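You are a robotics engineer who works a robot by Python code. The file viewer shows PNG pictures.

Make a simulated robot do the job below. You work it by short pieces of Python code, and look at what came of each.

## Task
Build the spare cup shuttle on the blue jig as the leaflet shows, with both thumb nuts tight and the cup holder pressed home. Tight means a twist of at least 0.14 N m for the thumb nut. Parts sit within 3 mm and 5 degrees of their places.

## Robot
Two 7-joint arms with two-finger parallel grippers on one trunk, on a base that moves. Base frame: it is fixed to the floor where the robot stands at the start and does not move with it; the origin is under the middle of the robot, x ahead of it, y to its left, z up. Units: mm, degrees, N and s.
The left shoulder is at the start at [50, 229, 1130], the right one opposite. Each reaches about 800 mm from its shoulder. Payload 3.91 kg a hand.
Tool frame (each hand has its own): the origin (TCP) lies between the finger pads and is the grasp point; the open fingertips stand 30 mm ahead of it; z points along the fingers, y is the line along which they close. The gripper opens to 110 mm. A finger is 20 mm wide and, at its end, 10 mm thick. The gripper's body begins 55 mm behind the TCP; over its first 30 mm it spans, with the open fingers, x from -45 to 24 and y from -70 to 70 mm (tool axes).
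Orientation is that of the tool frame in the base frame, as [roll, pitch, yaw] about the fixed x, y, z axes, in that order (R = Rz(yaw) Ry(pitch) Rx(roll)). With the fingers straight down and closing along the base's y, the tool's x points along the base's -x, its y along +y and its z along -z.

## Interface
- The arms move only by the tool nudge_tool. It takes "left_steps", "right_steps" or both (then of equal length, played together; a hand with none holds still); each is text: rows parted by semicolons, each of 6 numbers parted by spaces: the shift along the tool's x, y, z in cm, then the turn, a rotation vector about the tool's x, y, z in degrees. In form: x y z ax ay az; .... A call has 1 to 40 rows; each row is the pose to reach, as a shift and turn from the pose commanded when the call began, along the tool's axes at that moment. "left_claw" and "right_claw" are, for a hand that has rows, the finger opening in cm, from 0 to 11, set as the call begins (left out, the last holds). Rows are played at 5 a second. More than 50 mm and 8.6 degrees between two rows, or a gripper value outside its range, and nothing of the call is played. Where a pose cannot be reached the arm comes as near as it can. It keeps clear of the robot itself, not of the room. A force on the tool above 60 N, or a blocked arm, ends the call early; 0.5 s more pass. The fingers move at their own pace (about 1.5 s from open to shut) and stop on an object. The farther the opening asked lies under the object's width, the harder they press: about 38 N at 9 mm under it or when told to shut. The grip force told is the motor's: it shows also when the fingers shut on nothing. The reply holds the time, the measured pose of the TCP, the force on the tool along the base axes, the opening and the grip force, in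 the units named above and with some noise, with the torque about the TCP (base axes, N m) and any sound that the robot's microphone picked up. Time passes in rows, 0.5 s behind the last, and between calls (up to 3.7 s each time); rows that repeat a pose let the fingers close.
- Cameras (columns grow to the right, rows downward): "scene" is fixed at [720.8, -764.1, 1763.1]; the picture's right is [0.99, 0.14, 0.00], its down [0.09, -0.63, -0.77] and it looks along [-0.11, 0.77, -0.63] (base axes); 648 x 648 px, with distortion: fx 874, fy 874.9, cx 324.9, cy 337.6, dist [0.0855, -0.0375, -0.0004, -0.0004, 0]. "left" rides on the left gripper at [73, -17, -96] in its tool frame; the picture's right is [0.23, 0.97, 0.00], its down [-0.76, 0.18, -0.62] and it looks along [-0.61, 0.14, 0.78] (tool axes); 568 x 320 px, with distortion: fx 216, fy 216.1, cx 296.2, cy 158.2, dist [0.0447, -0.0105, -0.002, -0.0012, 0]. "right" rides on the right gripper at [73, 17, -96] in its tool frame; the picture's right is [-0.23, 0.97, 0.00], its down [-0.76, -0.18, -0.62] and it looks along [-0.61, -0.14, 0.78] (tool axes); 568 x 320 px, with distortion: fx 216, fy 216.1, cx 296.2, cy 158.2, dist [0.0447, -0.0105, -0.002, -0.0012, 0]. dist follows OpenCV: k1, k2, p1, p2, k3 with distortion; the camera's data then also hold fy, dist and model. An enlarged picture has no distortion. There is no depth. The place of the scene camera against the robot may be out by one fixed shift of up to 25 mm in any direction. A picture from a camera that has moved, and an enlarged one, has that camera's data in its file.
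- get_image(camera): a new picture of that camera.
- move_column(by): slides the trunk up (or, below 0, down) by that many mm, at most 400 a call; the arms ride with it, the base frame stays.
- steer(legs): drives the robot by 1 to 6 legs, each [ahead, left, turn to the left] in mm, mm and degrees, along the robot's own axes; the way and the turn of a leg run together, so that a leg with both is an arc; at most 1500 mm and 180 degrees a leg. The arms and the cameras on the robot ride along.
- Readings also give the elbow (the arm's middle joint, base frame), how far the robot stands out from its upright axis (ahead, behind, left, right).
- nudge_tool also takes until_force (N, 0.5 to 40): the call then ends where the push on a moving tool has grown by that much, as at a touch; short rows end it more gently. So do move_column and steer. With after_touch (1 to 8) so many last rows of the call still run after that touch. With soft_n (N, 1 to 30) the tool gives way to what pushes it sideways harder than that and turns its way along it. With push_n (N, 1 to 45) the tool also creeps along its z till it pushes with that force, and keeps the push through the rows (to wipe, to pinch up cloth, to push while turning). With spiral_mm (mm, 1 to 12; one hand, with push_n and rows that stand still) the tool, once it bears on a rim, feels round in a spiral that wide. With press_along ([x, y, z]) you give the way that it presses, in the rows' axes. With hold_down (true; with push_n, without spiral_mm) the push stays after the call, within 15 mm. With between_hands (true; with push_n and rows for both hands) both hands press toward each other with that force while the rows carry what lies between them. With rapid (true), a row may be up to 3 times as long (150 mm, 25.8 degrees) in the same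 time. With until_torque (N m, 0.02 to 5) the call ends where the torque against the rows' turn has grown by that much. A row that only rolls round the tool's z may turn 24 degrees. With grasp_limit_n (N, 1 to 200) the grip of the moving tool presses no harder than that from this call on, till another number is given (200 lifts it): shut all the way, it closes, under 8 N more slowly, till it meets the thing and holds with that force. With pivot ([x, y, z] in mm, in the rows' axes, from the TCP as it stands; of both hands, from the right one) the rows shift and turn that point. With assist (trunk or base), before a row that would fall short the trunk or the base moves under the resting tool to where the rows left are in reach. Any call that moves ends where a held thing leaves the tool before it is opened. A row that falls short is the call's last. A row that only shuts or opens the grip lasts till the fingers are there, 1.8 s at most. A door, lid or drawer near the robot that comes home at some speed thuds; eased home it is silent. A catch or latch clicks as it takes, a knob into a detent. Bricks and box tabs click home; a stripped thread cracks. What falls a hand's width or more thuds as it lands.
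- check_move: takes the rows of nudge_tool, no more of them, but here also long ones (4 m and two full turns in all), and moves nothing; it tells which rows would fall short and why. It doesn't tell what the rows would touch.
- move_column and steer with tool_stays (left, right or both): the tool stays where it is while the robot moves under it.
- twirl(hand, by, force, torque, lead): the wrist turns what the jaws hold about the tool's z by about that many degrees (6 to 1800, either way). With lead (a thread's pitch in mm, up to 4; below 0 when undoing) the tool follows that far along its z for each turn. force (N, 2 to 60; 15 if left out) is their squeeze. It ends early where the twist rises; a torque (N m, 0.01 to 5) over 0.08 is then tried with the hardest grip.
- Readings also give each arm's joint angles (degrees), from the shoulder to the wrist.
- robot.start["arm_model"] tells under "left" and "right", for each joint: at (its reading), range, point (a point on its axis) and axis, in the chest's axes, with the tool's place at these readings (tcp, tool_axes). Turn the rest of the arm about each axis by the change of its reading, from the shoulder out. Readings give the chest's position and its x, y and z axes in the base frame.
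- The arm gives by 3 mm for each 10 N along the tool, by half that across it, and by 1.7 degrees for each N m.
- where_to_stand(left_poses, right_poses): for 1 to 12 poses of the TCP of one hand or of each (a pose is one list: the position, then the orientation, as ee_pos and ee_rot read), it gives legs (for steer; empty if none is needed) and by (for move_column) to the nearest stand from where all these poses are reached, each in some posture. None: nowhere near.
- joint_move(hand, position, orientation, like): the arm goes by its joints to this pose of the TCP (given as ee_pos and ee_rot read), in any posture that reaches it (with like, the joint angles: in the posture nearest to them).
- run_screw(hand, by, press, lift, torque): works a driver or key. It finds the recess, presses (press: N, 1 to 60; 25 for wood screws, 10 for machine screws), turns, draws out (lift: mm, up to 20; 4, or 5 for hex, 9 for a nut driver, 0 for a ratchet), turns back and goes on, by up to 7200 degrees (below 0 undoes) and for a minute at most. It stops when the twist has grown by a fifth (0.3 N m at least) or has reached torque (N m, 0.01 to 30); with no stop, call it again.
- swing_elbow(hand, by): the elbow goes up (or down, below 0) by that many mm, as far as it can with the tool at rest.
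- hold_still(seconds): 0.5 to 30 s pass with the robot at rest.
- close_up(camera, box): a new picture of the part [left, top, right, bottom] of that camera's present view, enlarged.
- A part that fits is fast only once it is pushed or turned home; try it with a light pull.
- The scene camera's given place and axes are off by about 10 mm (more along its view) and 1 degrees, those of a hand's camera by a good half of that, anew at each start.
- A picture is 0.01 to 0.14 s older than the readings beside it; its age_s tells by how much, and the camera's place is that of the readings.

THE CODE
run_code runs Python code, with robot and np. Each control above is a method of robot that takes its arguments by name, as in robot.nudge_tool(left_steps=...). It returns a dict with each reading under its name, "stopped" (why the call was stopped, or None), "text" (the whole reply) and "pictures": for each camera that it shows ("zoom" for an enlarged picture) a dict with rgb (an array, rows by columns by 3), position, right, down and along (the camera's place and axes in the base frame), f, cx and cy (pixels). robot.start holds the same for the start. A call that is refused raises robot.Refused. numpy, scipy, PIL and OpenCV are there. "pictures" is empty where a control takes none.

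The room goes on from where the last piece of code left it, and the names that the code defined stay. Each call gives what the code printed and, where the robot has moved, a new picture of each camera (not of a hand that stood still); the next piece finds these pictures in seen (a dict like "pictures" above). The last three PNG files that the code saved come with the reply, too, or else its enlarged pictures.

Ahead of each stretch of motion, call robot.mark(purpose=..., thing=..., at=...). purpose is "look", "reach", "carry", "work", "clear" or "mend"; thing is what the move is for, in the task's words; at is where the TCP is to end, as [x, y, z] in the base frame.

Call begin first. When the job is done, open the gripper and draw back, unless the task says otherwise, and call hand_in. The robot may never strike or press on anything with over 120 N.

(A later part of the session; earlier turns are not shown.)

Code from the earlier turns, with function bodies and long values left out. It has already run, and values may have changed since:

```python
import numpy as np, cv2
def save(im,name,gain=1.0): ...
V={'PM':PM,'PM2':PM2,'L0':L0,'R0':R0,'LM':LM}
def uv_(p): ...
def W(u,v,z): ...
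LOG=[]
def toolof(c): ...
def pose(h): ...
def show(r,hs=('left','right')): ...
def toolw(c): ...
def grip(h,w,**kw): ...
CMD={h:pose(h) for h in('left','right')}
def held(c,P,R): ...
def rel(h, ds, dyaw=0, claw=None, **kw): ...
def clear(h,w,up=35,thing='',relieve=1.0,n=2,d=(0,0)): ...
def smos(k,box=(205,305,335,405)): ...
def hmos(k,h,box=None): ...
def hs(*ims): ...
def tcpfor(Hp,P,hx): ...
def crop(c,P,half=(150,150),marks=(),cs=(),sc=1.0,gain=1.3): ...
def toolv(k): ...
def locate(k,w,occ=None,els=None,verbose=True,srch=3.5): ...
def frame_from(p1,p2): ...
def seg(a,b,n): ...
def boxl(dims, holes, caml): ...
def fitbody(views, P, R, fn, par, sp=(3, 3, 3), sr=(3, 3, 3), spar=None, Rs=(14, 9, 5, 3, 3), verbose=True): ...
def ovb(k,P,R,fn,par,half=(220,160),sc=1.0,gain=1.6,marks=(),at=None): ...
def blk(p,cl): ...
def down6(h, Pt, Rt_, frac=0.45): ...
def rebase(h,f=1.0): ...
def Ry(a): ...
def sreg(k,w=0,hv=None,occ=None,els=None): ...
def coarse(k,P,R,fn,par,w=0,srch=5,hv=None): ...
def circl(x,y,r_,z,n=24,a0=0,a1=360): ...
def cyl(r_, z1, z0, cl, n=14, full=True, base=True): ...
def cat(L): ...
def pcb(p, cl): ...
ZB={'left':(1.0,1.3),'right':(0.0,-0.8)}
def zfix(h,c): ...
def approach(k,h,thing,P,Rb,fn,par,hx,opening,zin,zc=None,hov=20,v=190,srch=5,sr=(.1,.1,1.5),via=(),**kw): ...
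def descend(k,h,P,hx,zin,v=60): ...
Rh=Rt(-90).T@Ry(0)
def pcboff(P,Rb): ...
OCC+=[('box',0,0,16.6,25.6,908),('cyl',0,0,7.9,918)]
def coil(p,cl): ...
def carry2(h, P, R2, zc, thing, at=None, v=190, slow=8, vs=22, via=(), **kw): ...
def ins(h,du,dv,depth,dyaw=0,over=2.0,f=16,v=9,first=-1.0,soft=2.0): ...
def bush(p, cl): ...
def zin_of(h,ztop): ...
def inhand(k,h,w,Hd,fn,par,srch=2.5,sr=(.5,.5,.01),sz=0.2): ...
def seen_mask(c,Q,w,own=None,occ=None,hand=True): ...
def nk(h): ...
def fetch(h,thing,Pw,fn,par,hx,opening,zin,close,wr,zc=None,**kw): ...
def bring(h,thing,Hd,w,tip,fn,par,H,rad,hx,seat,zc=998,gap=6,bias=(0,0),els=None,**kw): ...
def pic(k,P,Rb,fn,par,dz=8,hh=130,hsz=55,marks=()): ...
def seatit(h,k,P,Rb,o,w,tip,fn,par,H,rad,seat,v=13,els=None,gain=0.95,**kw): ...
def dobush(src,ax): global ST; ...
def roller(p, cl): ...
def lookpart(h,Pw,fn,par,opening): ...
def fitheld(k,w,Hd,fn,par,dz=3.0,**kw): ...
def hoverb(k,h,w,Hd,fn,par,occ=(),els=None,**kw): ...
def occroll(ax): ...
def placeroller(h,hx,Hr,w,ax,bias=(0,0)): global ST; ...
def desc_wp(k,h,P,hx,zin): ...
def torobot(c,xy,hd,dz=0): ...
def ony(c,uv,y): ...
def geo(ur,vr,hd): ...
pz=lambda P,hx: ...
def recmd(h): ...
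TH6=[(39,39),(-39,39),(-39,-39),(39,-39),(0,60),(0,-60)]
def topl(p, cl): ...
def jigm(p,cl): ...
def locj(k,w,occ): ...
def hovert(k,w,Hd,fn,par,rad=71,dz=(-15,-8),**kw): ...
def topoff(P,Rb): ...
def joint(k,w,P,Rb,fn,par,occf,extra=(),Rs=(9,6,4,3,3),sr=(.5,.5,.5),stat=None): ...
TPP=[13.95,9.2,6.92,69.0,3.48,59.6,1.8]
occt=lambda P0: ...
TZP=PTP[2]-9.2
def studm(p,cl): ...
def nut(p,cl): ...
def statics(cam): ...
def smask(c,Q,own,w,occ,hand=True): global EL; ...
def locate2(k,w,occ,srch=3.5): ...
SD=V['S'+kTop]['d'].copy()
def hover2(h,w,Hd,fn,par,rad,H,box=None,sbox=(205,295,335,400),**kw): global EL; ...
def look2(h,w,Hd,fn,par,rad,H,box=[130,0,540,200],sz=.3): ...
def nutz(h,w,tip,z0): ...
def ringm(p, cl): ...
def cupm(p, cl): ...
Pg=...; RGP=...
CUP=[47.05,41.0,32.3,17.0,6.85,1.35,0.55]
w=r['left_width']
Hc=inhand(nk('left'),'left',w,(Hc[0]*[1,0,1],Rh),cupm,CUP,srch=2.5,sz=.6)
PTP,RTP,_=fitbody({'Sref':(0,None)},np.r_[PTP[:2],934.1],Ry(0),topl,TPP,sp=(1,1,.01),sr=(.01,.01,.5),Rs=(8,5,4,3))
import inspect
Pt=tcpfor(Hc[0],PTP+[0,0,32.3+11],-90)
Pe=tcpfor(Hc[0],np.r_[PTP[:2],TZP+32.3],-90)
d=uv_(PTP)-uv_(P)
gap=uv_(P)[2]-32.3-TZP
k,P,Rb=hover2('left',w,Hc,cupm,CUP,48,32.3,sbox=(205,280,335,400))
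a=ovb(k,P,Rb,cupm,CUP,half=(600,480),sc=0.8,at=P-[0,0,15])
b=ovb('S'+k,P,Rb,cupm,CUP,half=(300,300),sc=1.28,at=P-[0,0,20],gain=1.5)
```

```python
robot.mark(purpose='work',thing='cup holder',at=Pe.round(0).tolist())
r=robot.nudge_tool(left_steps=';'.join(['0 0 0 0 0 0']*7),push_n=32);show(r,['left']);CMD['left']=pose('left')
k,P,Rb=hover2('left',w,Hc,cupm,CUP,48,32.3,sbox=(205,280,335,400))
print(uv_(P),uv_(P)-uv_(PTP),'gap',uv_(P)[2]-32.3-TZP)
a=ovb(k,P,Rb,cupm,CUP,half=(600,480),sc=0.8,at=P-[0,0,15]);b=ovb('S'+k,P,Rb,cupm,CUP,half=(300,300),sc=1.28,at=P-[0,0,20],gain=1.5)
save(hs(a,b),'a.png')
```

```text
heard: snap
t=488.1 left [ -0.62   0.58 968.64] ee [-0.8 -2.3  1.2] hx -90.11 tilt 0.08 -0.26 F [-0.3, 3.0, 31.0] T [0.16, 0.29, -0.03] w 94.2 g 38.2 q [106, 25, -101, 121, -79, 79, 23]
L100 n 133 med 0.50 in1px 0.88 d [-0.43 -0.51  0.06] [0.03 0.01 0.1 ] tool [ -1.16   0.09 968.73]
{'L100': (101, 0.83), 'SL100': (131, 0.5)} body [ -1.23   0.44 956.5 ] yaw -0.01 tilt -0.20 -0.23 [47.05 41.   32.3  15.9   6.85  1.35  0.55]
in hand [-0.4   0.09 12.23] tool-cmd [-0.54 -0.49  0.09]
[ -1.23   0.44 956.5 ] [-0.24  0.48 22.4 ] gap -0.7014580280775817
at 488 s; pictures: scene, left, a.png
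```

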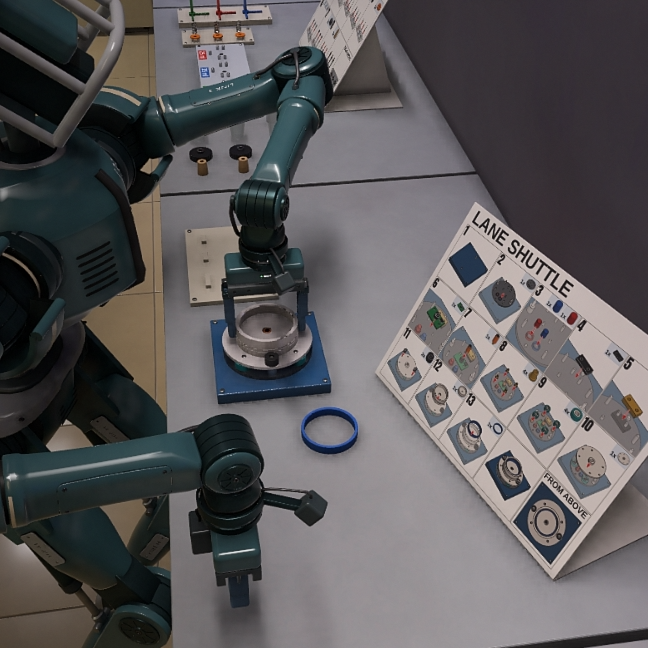

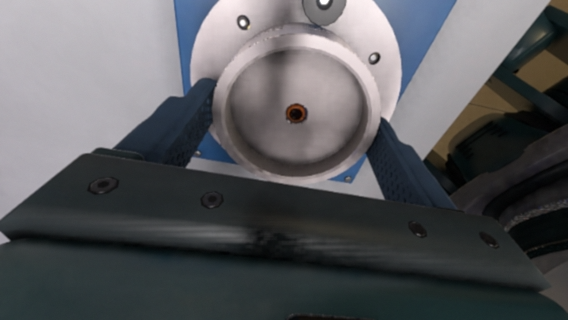

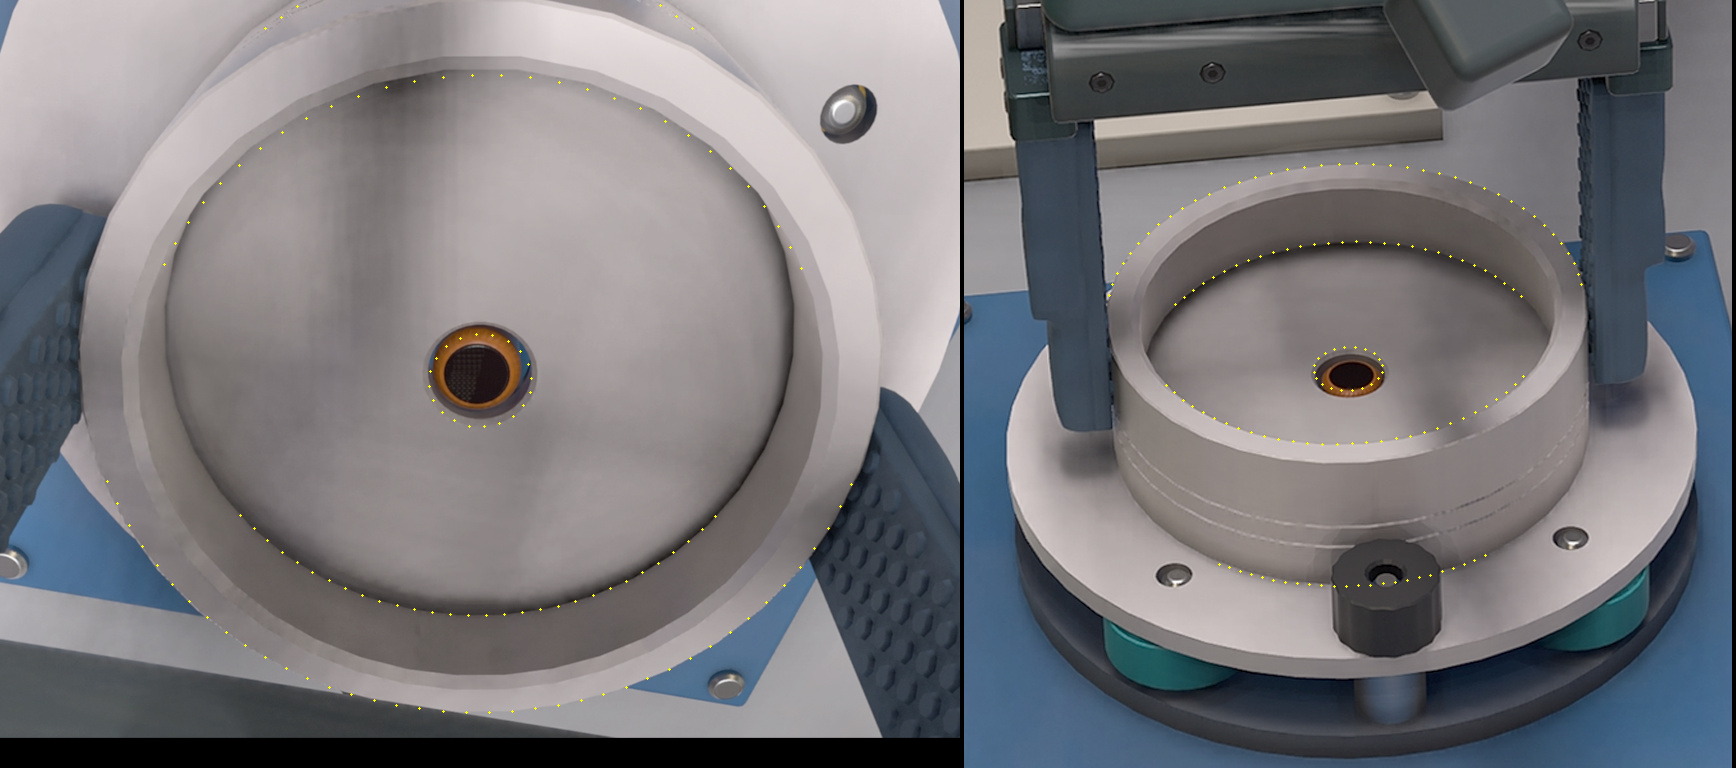

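```python
r=robot.hold_still(seconds=0.5);show(r,['left'])
```

```text
t=488.6 left [ -0.62   0.58 968.64] ee [-0.8 -2.3  1.2] hx -90.11 tilt 0.08 -0.26 F [-0.9, 2.4, 31.3] T [0.12, 0.28, -0.02] w 94.2 g 38.0 q [106, 25, -101, 121, -79, 79, 23]
at 489 s; pictures: scene
```

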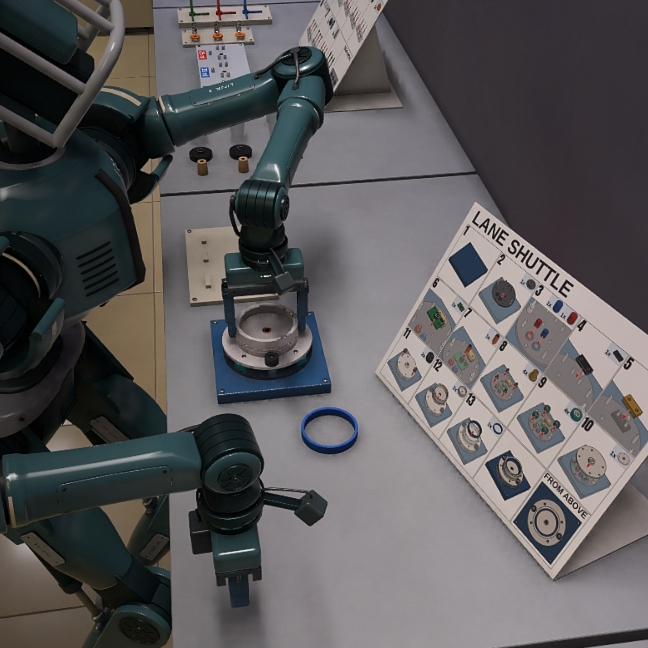

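```python
for i,x in enumerate(LOG):
    for h in('left','right'):
        if h+'_ft_force' in x and abs(x[h+'_ft_force'][2])>12:
            for j in range(i-1,min(i+3,len(LOG))):
                y=LOG[j];print(j,'%.1f'%y['time'],h,uv_(y[h+'_ee_pos']),y[h+'_ft_force'],y[h+'_width'],y['stopped'])
            print()
print(r['text'])
```

```text
120 486.5 left [  0.73  -1.14 974.2 ] [0.3, 1.8, 4.5] 94.2 None
121 488.1 left [ -1.44  -1.71 969.8 ] [-0.3, 3.0, 31.0] 94.2 None
122 488.6 left [ -1.44  -1.71 969.8 ] [-0.9, 2.4, 31.3] 94.2 None

121 488.1 left [ -1.44  -1.71 969.8 ] [-0.3, 3.0, 31.0] 94.2 None
122 488.6 left [ -1.44  -1.71 969.8 ] [-0.9, 2.4, 31.3] 94.2 None

time: 488.6
left_ee_pos: [492.6, 262.0, 969.8]
left_ee_rot: [180.0, -0.3, -72.5]
left_ft_force: [-0.9, 2.4, 31.3]
left_mean force: [-0.38, 2.76, 31.19]
left_wrist_torque: [0.12, 0.28, -0.02]
left_width: 94.2
left_gripper_force: 38.0
left_joint angles: [106.2, 25.0, -100.7, 120.8, -79.2, 79.2, 22.9]
left_elbow: [502.2, 560.3, 1212.2]
right_ee_pos: [549.3, -180.4, 956.0]
right_ee_rot: [-179.7, 0.1, 18.8]
right_ft_force: [0.2, -0.8, -0.1]
right_mean force: [-0.05, 0.63, -0.41]
right_wrist_torque: [0.0, 0.0, -0.02]
right_width: 31.6
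right_gripper_force: 0.1
right_joint angles: [122.9, 76.0, -125.6, 108.0, -83.6, 84.5, 8.6]
right_elbow: [276.8, -301.4, 1173.1]
trunk travel left (down, up): [-355.0, 148.0]
robot x, y, heading: [165.6, 228.4, -1.9]
stands out: [500.0, 295.0, 401.0, 591.0]
chest position: [161.5, 229.6, 1133.4]
chest axes: [[0.9994, -0.0333, 0.0017], [0.0333, 0.9994, -0.0001], [-0.0017, 0.0001, 1.0]]
at 489 s; pictures: none, as the robot has not moved
```

```python
robot.mark(purpose='work',thing='cup holder',at=Pe.round(0).tolist())
zs=[2,4.5,7,8.6,9.6,10.2,10.6,10.6,10.6]
r=robot.nudge_tool(left_steps=';'.join('0 0 %.3f 0 0 0'%(-z/10) for z in zs));show(r,['left'])
k,P,Rb=hover2('left',w,Hc,cupm,CUP,48,32.3,sbox=(205,280,335,400))
print(uv_(P),uv_(P)-uv_(PTP),'gap',uv_(P)[2]-32.3-TZP)
print(r.get('left_mean force'))
```

```text
t=490.5 left [ -0.54   0.54 968.64] ee [-0.9 -2.2  1.2] hx -90.11 tilt 0.07 -0.27 F [-0.7, 1.8, 4.2] T [-0.04, -0.05, -0.02] w 94.2 g 37.8 q [106, 25, -101, 121, -79, 79, 23]
L101 n 133 med 0.46 in1px 0.87 d [-0.48 -0.48  0.06] [0.03 0.01 0.1 ] tool [ -1.15   0.08 968.73]
{'L101': (105, 1.03), 'SL101': (132, 0.49)} body [ -0.87   0.72 956.17] yaw -0.01 tilt 0.15 -0.32 [47.05 41.   32.3  15.9   6.85  1.35  0.55]
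in hand [-0.69 -0.27 12.56] tool-cmd [-0.53 -0.49  0.09]
[ -0.87   0.72 956.17] [ 0.13  0.76 22.07] gap -1.0353127400829862
[-0.25, 1.5, 4.01]
at 491 s; pictures: scene, 2976_zoom.png, 2977_zoom.png, 2978_zoom.png
```

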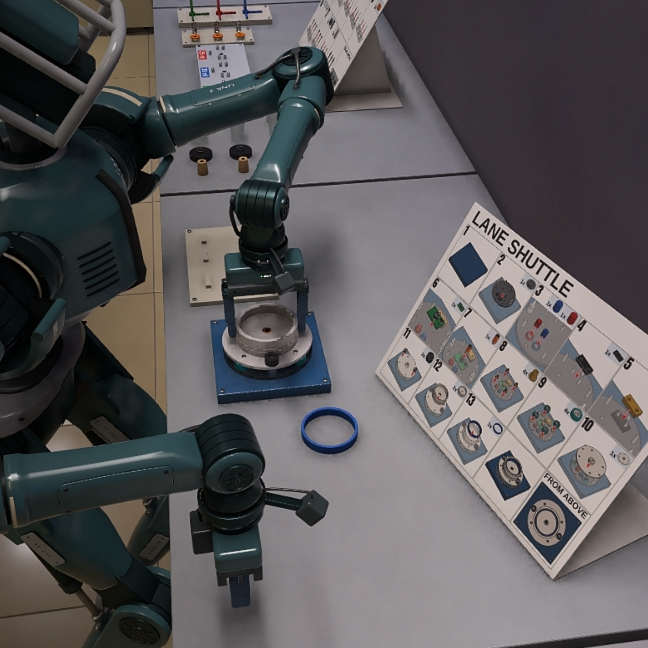

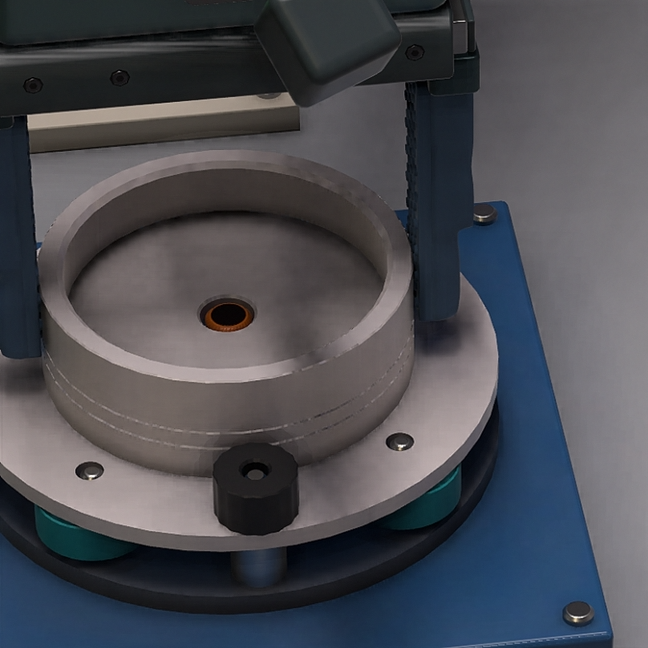

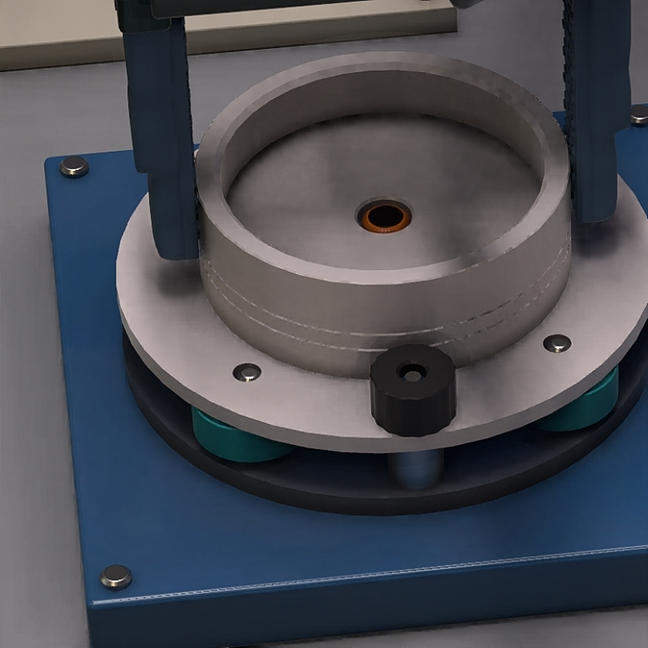

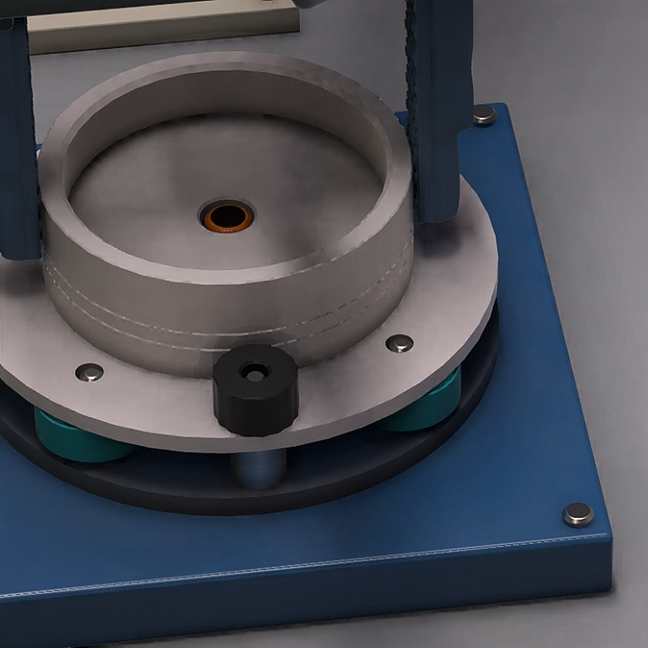

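```python
zs=[1.2,2.4,3.1,3.1,3.1]
r=robot.nudge_tool(left_steps=';'.join('0 0 %.3f 0 0 0'%(-z/10) for z in zs));show(r,['left'])
k,P,Rb=hover2('left',w,Hc,cupm,CUP,48,32.3,sbox=(205,280,335,400))
print(uv_(P),uv_(P)-uv_(PTP),'gap',uv_(P)[2]-32.3-TZP)
print(r.get('left_mean force'))
b=ovb('S'+k,P,Rb,cupm,CUP,half=(380,340),sc=1.2,at=P-[0,0,30],gain=1.5);save(b,'a.png')
```

```text
t=491.6 left [ -0.63   0.95 968.64] ee [-0.9 -2.2  1.2] hx -90.18 tilt 0.08 -0.26 F [2.1, -2.1, -6.3] T [-0.11, -0.07, -0.05] w 94.2 g 38.5 q [106, 25, -100, 121, -79, 79, 23]
L102 n 133 med 0.51 in1px 0.71 d [-0.34 -0.82  0.09] [0.02 0.01 0.17] tool [ -1.17   0.12 968.76]
{'L102': (101, 0.68), 'SL102': (133, 0.65)} body [ -0.97   0.23 956.89] yaw -0.01 tilt 0.03 -0.19 [47.05 41.   32.3  15.9   6.85  1.35  0.55]
in hand [-0.16 -0.18 11.87] tool-cmd [-0.54 -0.46  0.12]
[ -0.97   0.23 956.89] [ 0.03  0.27 22.79] gap -0.3184083642108817
[2.1, -1.4, -6.1]
at 492 s; pictures: scene, a.png
```

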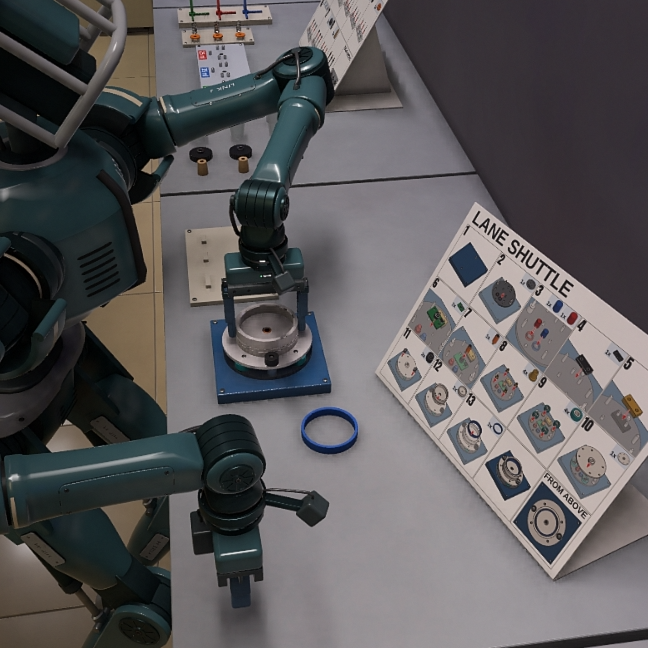

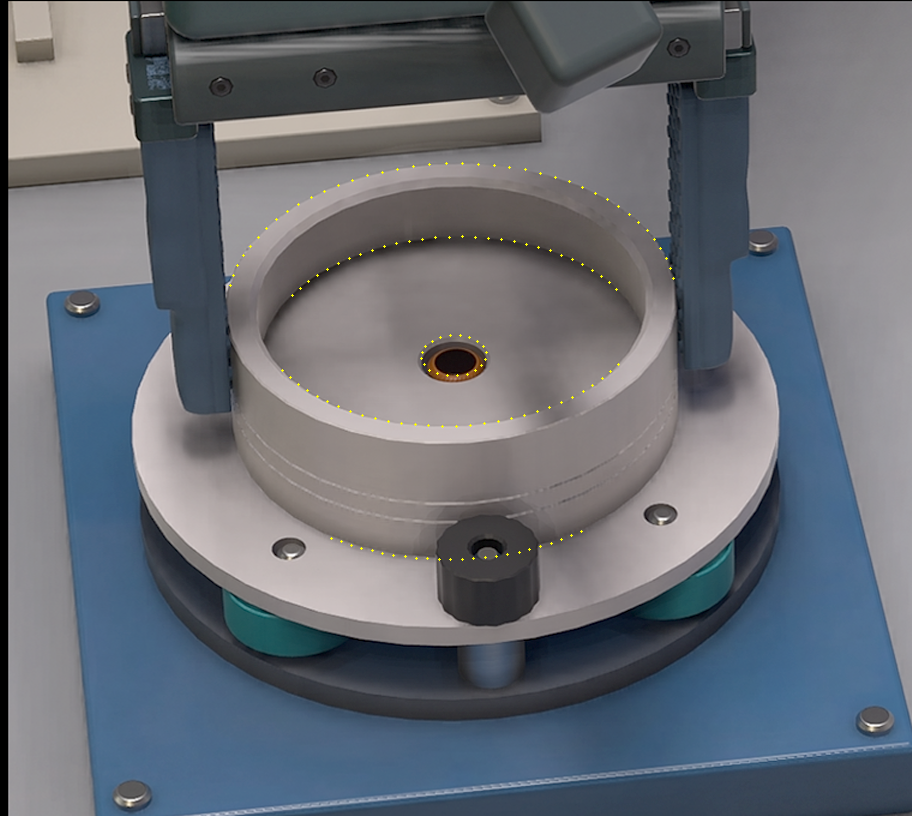

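```python
recmd('left');CMD['left']=(CMD['left'][0]+[0,0,2.2],CMD['left'][1])
r=clear('left',104,up=36,thing='cup holder',relieve=-1.5)
smos('S12',(205,280,375,470));V['S12']['d']=SD.copy()
k=nk('left');print(uv_(Pg))
Pr,Rr=approach(k,'left','blue ring',Pg,Rh,ringm,RGP,-90,42,18.5,hov=16,sr=(.1,.1,.01))
print(uv_(Pr),toolv(k))
save(hs(ovb(k,Pr,Rr,ringm,RGP,half=(500,420),sc=0.8,at=Pr-[0,0,6]),ovb('S12',Pr,Rr,ringm,RGP,half=(260,260),sc=1.29,at=Pr-[0,0,6])),'a.png')
```

```text
t=494.1 left [  -0.88    1.31 1006.08] ee [-0.3 -0.9  1.2] hx -90.08 tilt 0.01 -0.41 F [0.4, -0.8, -0.4] T [-0.01, 0.01, -0.02] w 104.5 g 0.1 q [110, 26, -96, 120, -74, 83, 22]
[  68.49 -172.69  893.59]
t=496.5 left [  68.16 -170.64  939.14] ee [-0.9 -1.7  1.3] hx -89.70 tilt 0.09 -0.18 F [0.6, 0.2, 0.2] T [-0.02, 0.01, 0.0] w 42.3 g 0.1 q [98, -4, -101, 73, -79, 81, 5]
   err [-0.33  2.05 -0.45] yaw 0.30
{'L103': (56, 0.43)} body [  69.41 -171.77  893.58] yaw -107.63 tilt 0.01 -0.03 [40.47 36.39 13.2 ]
vs model [ 0.92  0.92 -0.01]
[  69.41 -171.77  893.58] [  68.16 -170.64  940.12]
at 497 s; pictures: scene, left, a.png
```

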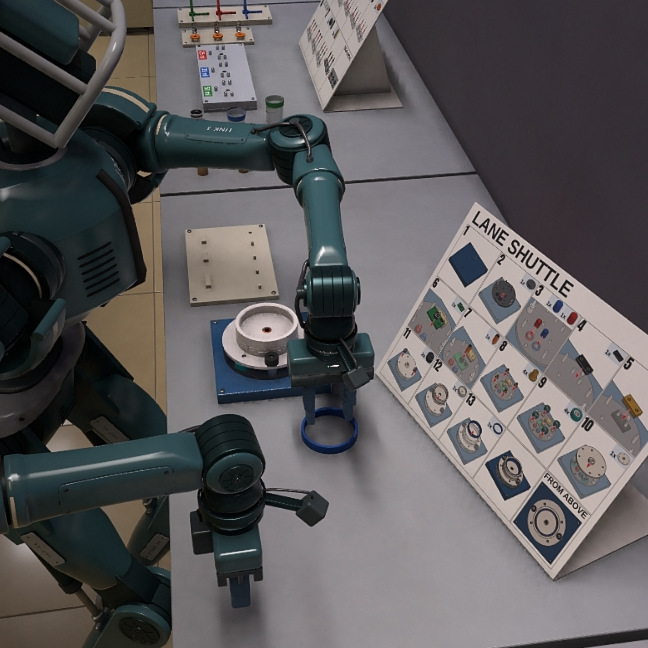

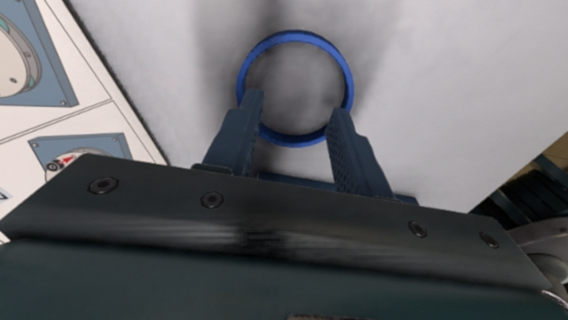

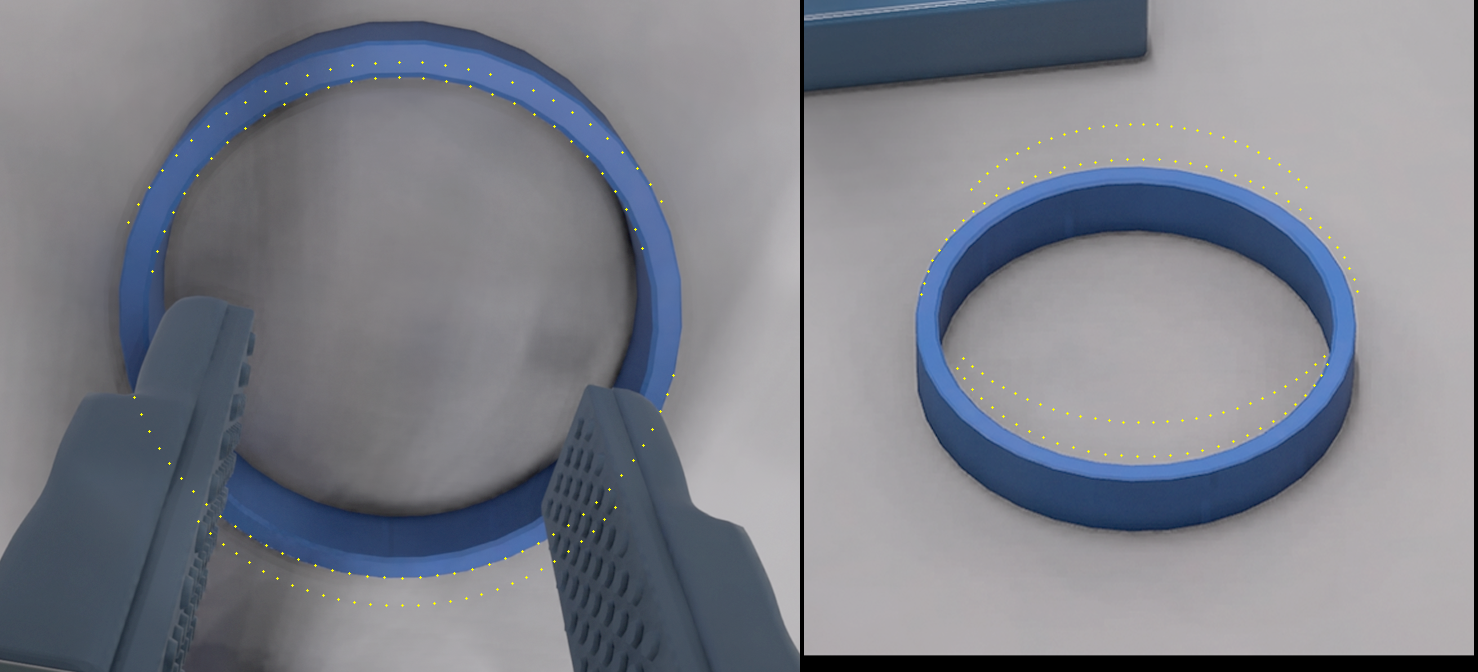

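```python
I3=np.eye(3)
Pr,Rr,_=fitbody({k:(42.3,k)},Pg,I3,ringm,RGP,sp=(2,2,.05),sr=(.1,.1,.01),Rs=(10,6,4,3))
print(uv_(Pr),toolv(k))
Ps,Rs_,_=fitbody({'S12':(42.3,k)},Pg,I3,ringm,RGP,sp=(2,2,.05),sr=(.1,.1,.01),Rs=(10,6,4,3))
print(uv_(Ps))
save(hs(ovb(k,Pr,Rr,ringm,RGP,half=(500,420),sc=0.8,at=Pr-[0,0,6]),ovb('S12',Pr,Rr,ringm,RGP,half=(260,260),sc=1.29,at=Pr-[0,0,6])),'a.png')
save(crop(V['S12'],W(0,0,925),(420,360),sc=1.2,gain=1.5),'b.png')
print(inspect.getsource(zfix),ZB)
```

```text
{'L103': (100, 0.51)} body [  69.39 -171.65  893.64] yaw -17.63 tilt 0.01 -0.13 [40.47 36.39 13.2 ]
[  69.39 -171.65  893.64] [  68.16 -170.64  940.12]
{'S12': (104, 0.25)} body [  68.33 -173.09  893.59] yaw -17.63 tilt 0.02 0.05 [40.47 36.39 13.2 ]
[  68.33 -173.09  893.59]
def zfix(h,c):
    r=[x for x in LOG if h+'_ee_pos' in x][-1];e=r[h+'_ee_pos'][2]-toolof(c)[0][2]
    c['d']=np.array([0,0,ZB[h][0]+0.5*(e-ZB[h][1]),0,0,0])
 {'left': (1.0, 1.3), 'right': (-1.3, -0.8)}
at 497 s; pictures: a.png, b.png
```

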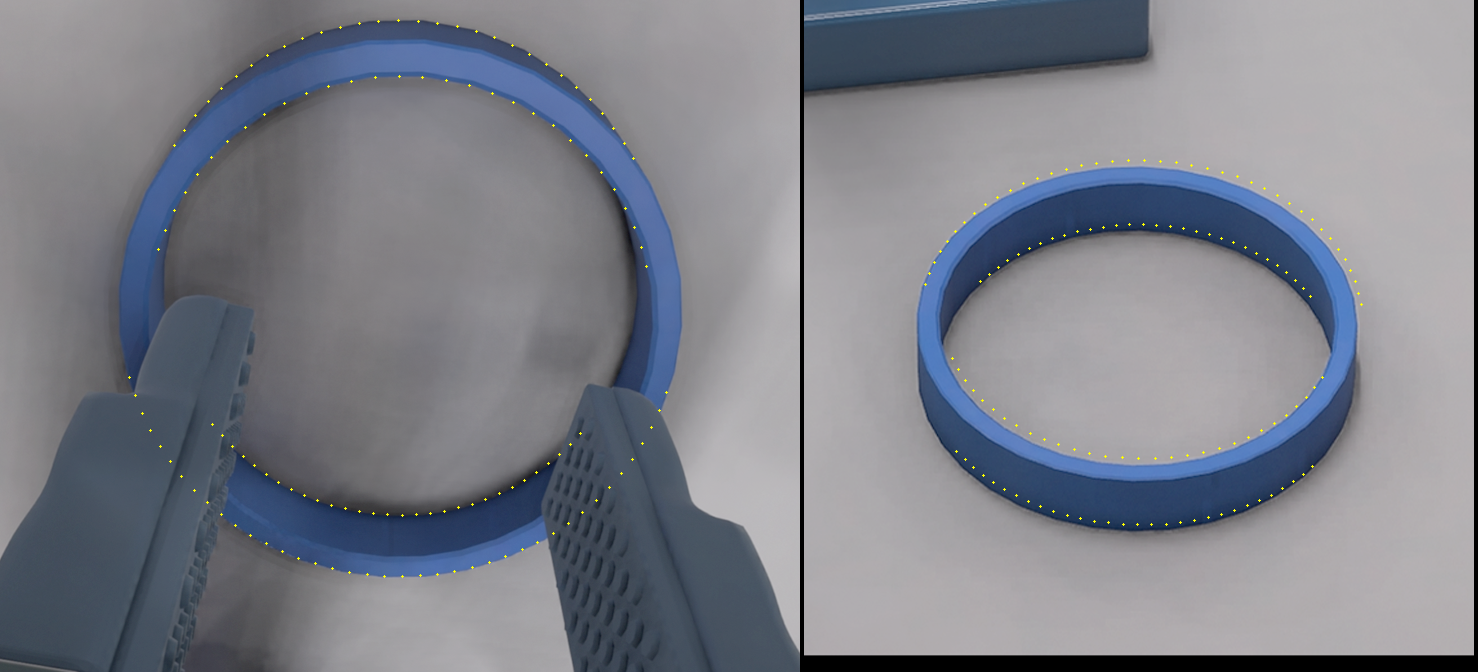

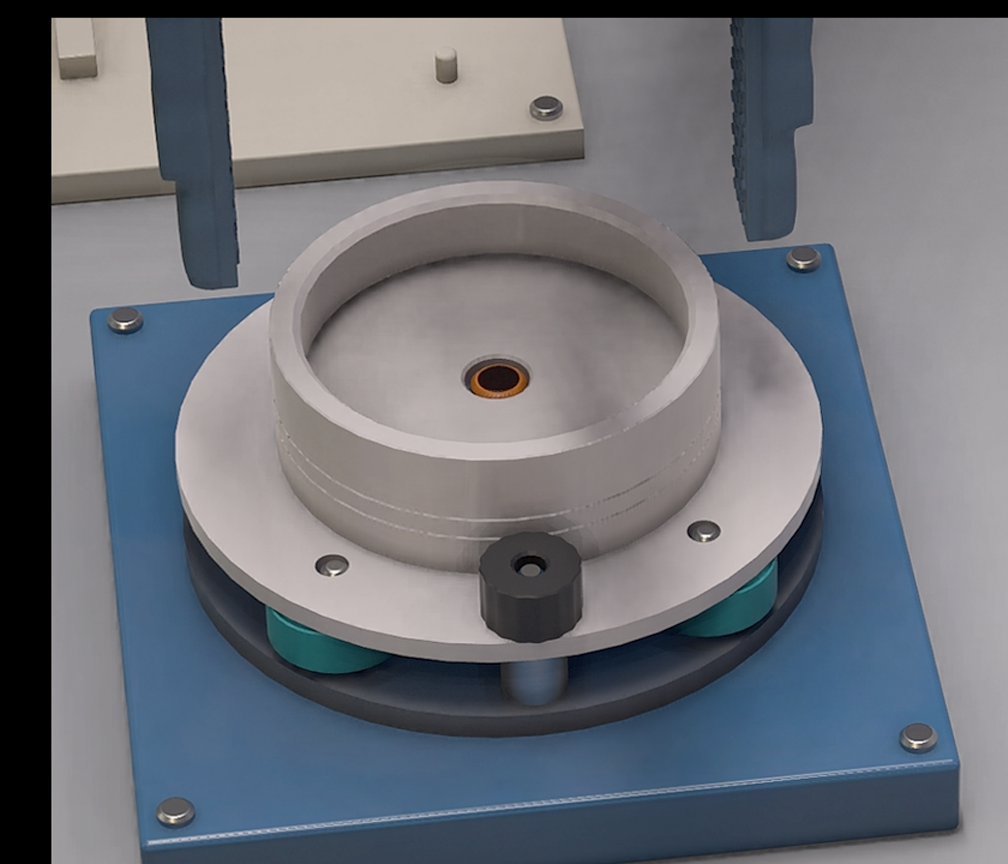

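```python
r=descend(k,'left',Pr,-90,19.0,v=50)
k=nk('left');hmos(k,'left',[170,0,430,190]);zfix('left',V[k]);print(toolv(k))
p,R=toolw(V[k]);P2,R2,_=fitbody({k:(42.3,k)},Pr,I3,ringm,RGP,sp=(2,2,2),sr=(.1,.1,.01),Rs=(10,6,4,3));print('in hand',held(V[k],P2,R2)[0])
save(ovb(k,P2,R2,ringm,RGP,half=(600,500),sc=0.8,at=P2-[0,0,6]),'a.png')
```

```text
t=498.0 left [  69.95 -172.3   911.79] ee [ 1.3 -0.6  0.3] hx -89.72 tilt -0.04 -0.17 F [0.2, -0.3, 0.3] T [-0.02, -0.02, 0.03] w 42.3 g 0.0 q [95, -4, -103, 72, -81, 79, 4]
   err [ 0.22  1.4  -0.32] yaw 0.28
[  69.95 -172.3   912.3 ]
{'L104': (93, 0.31)} body [  68.89 -171.69  893.62] yaw -17.63 tilt 0.01 -0.01 [40.47 36.39 13.2 ]
in hand [-0.67  1.04 18.68]
at 498 s; pictures: scene, left, a.png
```

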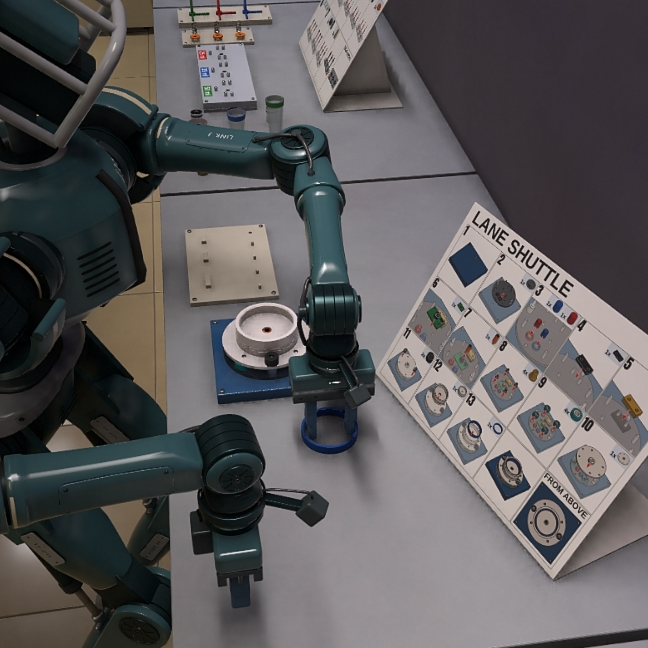

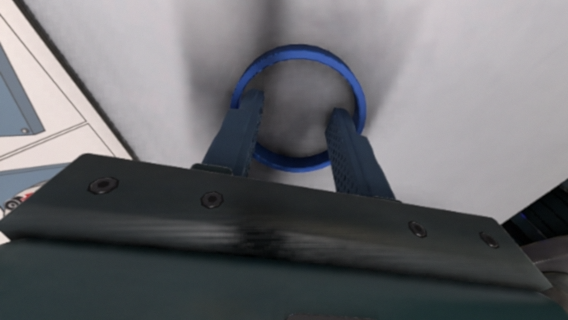

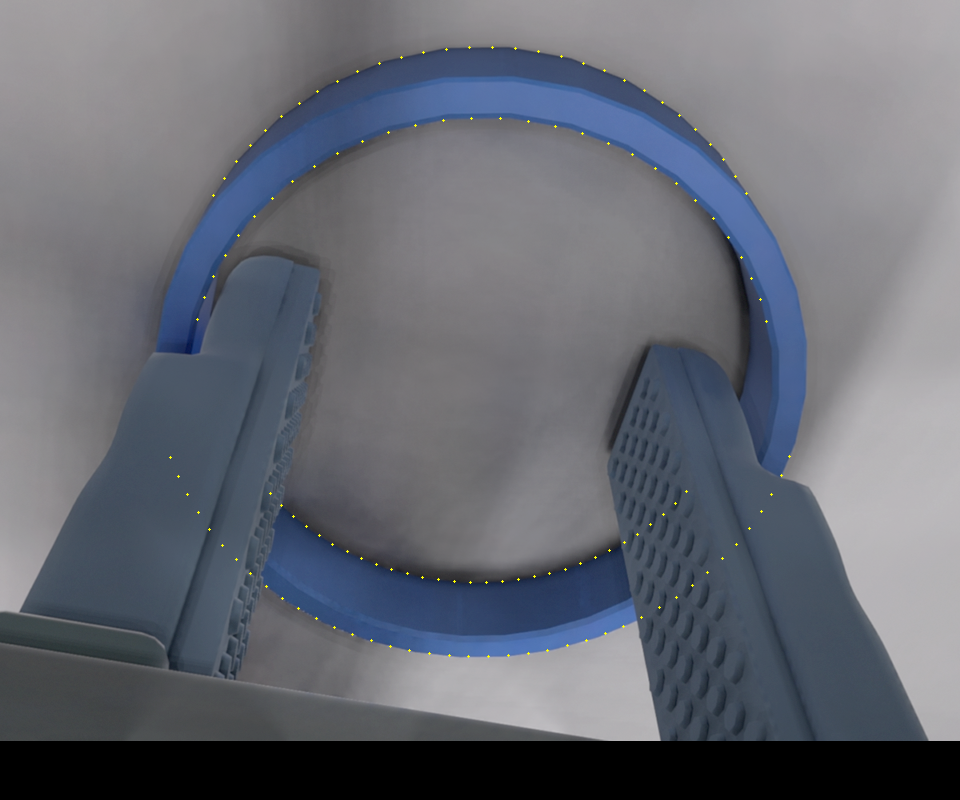

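```python
r=grip('left',55)
w=r['left_width']
k=nk('left');hmos(k,'left',[170,0,430,190]);zfix('left',V[k]);print(toolv(k))
P2,R2,_=fitbody({k:(w,k)},P2,I3,ringm,RGP,sp=(2,2,2),sr=(1,1,.01),Rs=(10,6,4,3));Hr=held(V[k],P2,R2);print('in hand',Hr[0])
save(ovb(k,P2,R2,ringm,RGP,half=(600,500),sc=0.8,at=P2-[0,0,6]),'a.png')
```

```text
t=498.8 left [  69.97 -172.4   911.78] ee [ 1.3 -0.5  0.3] hx -89.73 tilt -0.02 -0.18 F [0.3, 0.0, 0.7] T [0.01, 0.01, -0.02] w 51.6 g 0.0 q [95, -4, -103, 72, -81, 79, 4]
[  69.97 -172.4   912.29]
{'L105': (89, 0.53)} body [  69.31 -172.18  893.95] yaw -17.64 tilt -1.31 0.08 [40.47 36.39 13.2 ]
in hand [-0.28  0.65 18.34]
at 499 s; pictures: scene, left, a.png
```

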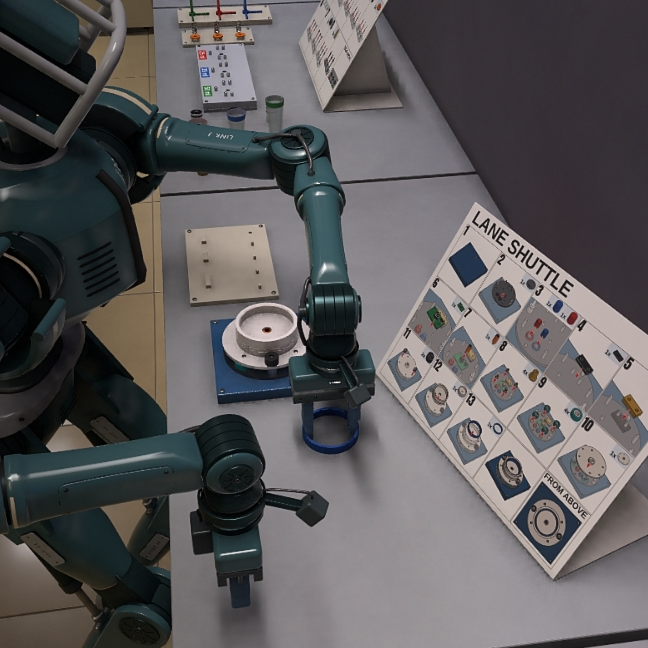

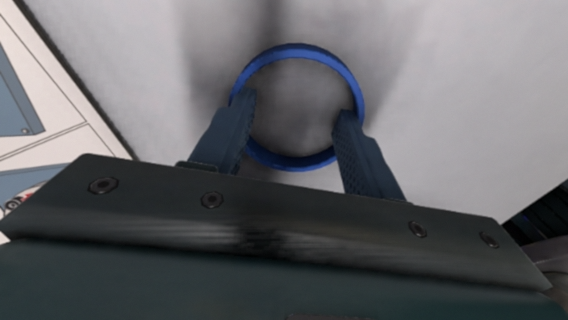

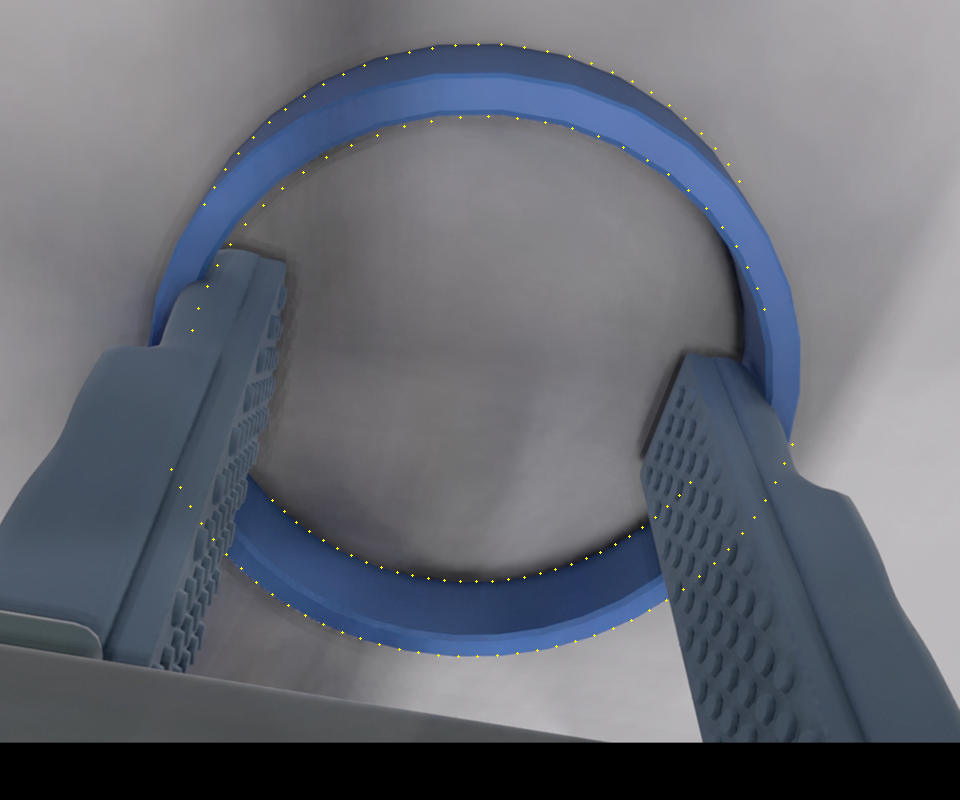

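```python
Pe=tcpfor(Hr[0],np.r_[PTP[:2],957-15.9+13.2],-90);print(uv_(Pe))
robot.mark(purpose='carry',thing='blue ring',at=Pe.round(0).tolist())
r=rel('left',[(0,0,14)],v=50)
w=r['left_width']
k=nk('left');hmos(k,'left',[170,0,430,190]);zfix('left',V[k]);print(toolv(k))
smos('S'+k,(280,380,380,470));V['S'+k]['d']=SD.copy()
p,R=toolw(V[k])
P2,R2,_=fitbody({k:(w,k)},p+R@Hr[0],I3,ringm,RGP,sp=(2,2,2),sr=(2,2,.01),Rs=(10,6,4,3));Hr2=held(V[k],P2,R2);print('in hand',Hr2[0])
save(hs(ovb(k,P2,R2,ringm,RGP,half=(500,420),sc=0.8,at=P2-[0,0,6]),ovb('S'+k,P2,R2,ringm,RGP,half=(260,260),sc=1.29,at=P2-[0,0,6])),'a.png')
```

```text
[ -0.35  -0.32 972.64]
t=500.1 left [  70.59 -171.97  925.9 ] ee [-0.9 -2.   0.2] hx -89.77 tilt -0.07 -0.18 F [-1.0, -0.6, 0.6] T [-0.05, 0.03, -0.03] w 51.6 g 0.0 q [96, -4, -102, 72, -80, 80, 4]
   err [ 0.87  1.74 -0.21] yaw 0.23
[  70.59 -171.97  926.35]
{'L106': (104, 0.27)} body [  70.77 -171.56  907.63] yaw -17.63 tilt 0.19 -0.14 [40.47 36.39 13.2 ]
in hand [-0.46 -0.2  18.71]
at 500 s; pictures: scene, left, a.png
```

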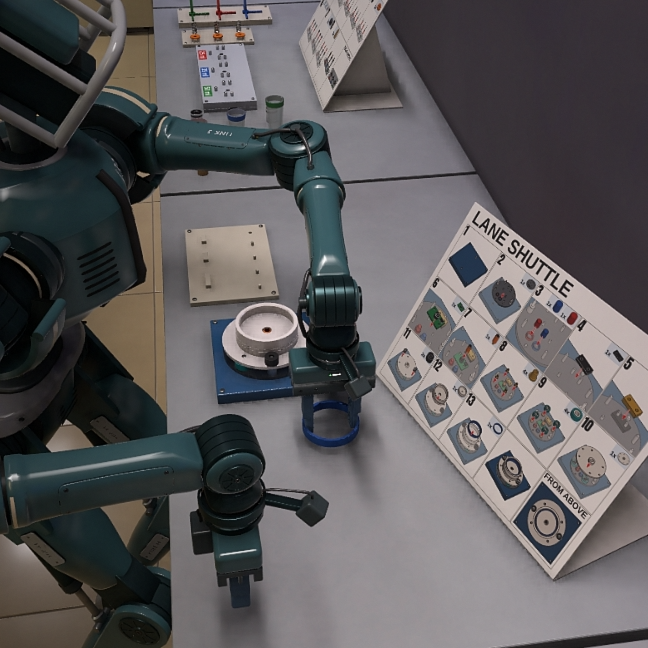

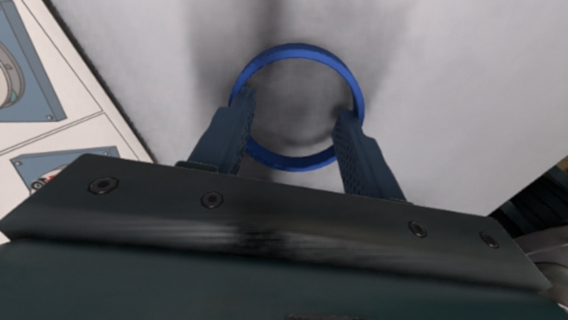

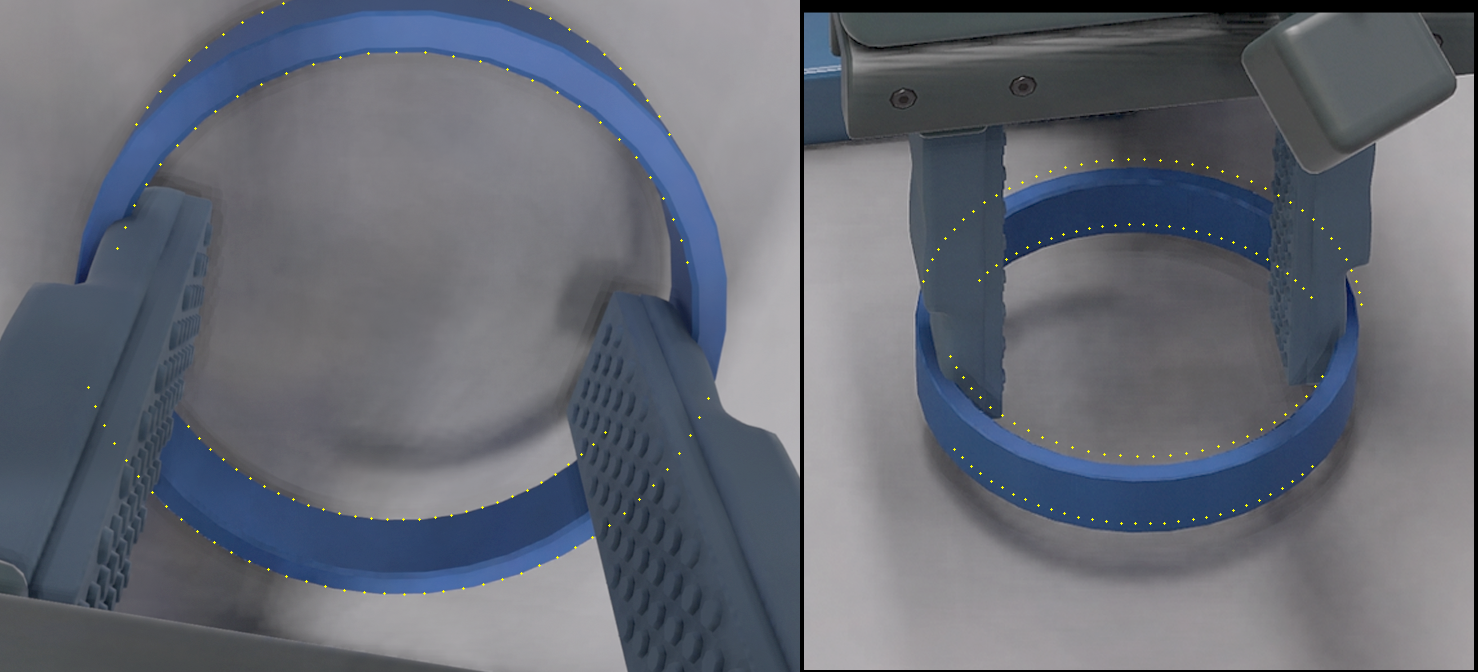

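```python
Hr=Hr2
PC,RC,_=fitbody({'S12':(104.5,'L102')},np.r_[PTP[:2],957],I3,cupm,CUP,sp=(2,2,.3),sr=(.1,.1,.01),Rs=(6,4,3));print(uv_(PC))
Pt=tcpfor(Hr[0],np.r_[PTP[:2],957+7+13.2],-90)
r=carry2('left',Pt,-90,1012,'blue ring',at=Pe,slow=10,v=150)
w=r['left_width']
OCC2=OCC+[('cyl',-1,0,47.5,957.5)]
k=nk('left');hmos(k,'left',[100,0,500,190]);smos('S'+k,(205,270,335,400));V['S'+k]['d']=SD.copy();p,R=toolof(V[k]);P0=uv_(p+R@Hr[0])
locate2(k,w,OCC2+[('cyl',P0[0],P0[1],41,P0[2]+1,P0[2]-14.2)])
p,R=toolw(V[k])
P2,R2,_=fitbody({k:(w,k)},p+R@Hr[0],I3,ringm,RGP,sp=(2,2,2),sr=(2,2,.01),Rs=(8,6,4,3));print('in hand',held(V[k],P2,R2)[0])
P3,R3,_=fitbody({k:(w,k),'S'+k:(w,k)},P2,R2,ringm,RGP,sp=(2,2,2),sr=(2,2,.01),Rs=(6,4,3))
save(hs(ovb(k,P2,R2,ringm,RGP,half=(560,440),sc=0.8,at=P2-[0,0,6]),ovb('S'+k,P2,R2,ringm,RGP,half=(300,300),sc=1.17,at=P2-[0,0,16])),'a.png')
save(hs(ovb(k,PC,RC,cupm,CUP,half=(560,440),sc=0.8,at=P2-[0,0,6]),ovb('S'+k,PC,RC,cupm,CUP,half=(300,300),sc=1.17,at=P2-[0,0,16])),'b.png')
```

```text
{'S12': (136, 0.7)} body [ -1.01   0.15 957.03] yaw -17.63 tilt -0.01 -0.11 [47.05 41.   32.3  15.9   6.85  1.35  0.55]
[ -1.01   0.15 957.03]
t=503.4 left [ -1.1    0.82 993.88] ee [ 0.1 -0.2  0.6] hx -89.71 tilt 0.02 -0.09 F [0.1, 0.7, 0.2] T [-0.01, 0.01, -0.01] w 51.4 g 0.1 q [109, 25, -98, 121, -75, 82, 23]
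L107 n 141 med 0.27 in1px 0.88 d [-1.27 -0.19 -0.49] [-0.01  0.    0.14] tool [ -2.53   0.59 993.39]
{'L107': (104, 0.26)} body [ -2.33   0.99 974.66] yaw -17.63 tilt 0.09 -0.30 [40.47 36.39 13.2 ]
in hand [-0.44 -0.2  18.72]
{'L107': (102, 0.5), 'SL107': (99, 0.24)} body [ -2.32   0.93 975.  ] yaw -17.63 tilt 0.03 -0.04 [40.47 36.39 13.2 ]
at 503 s; pictures: scene, left, a.png, b.png
```

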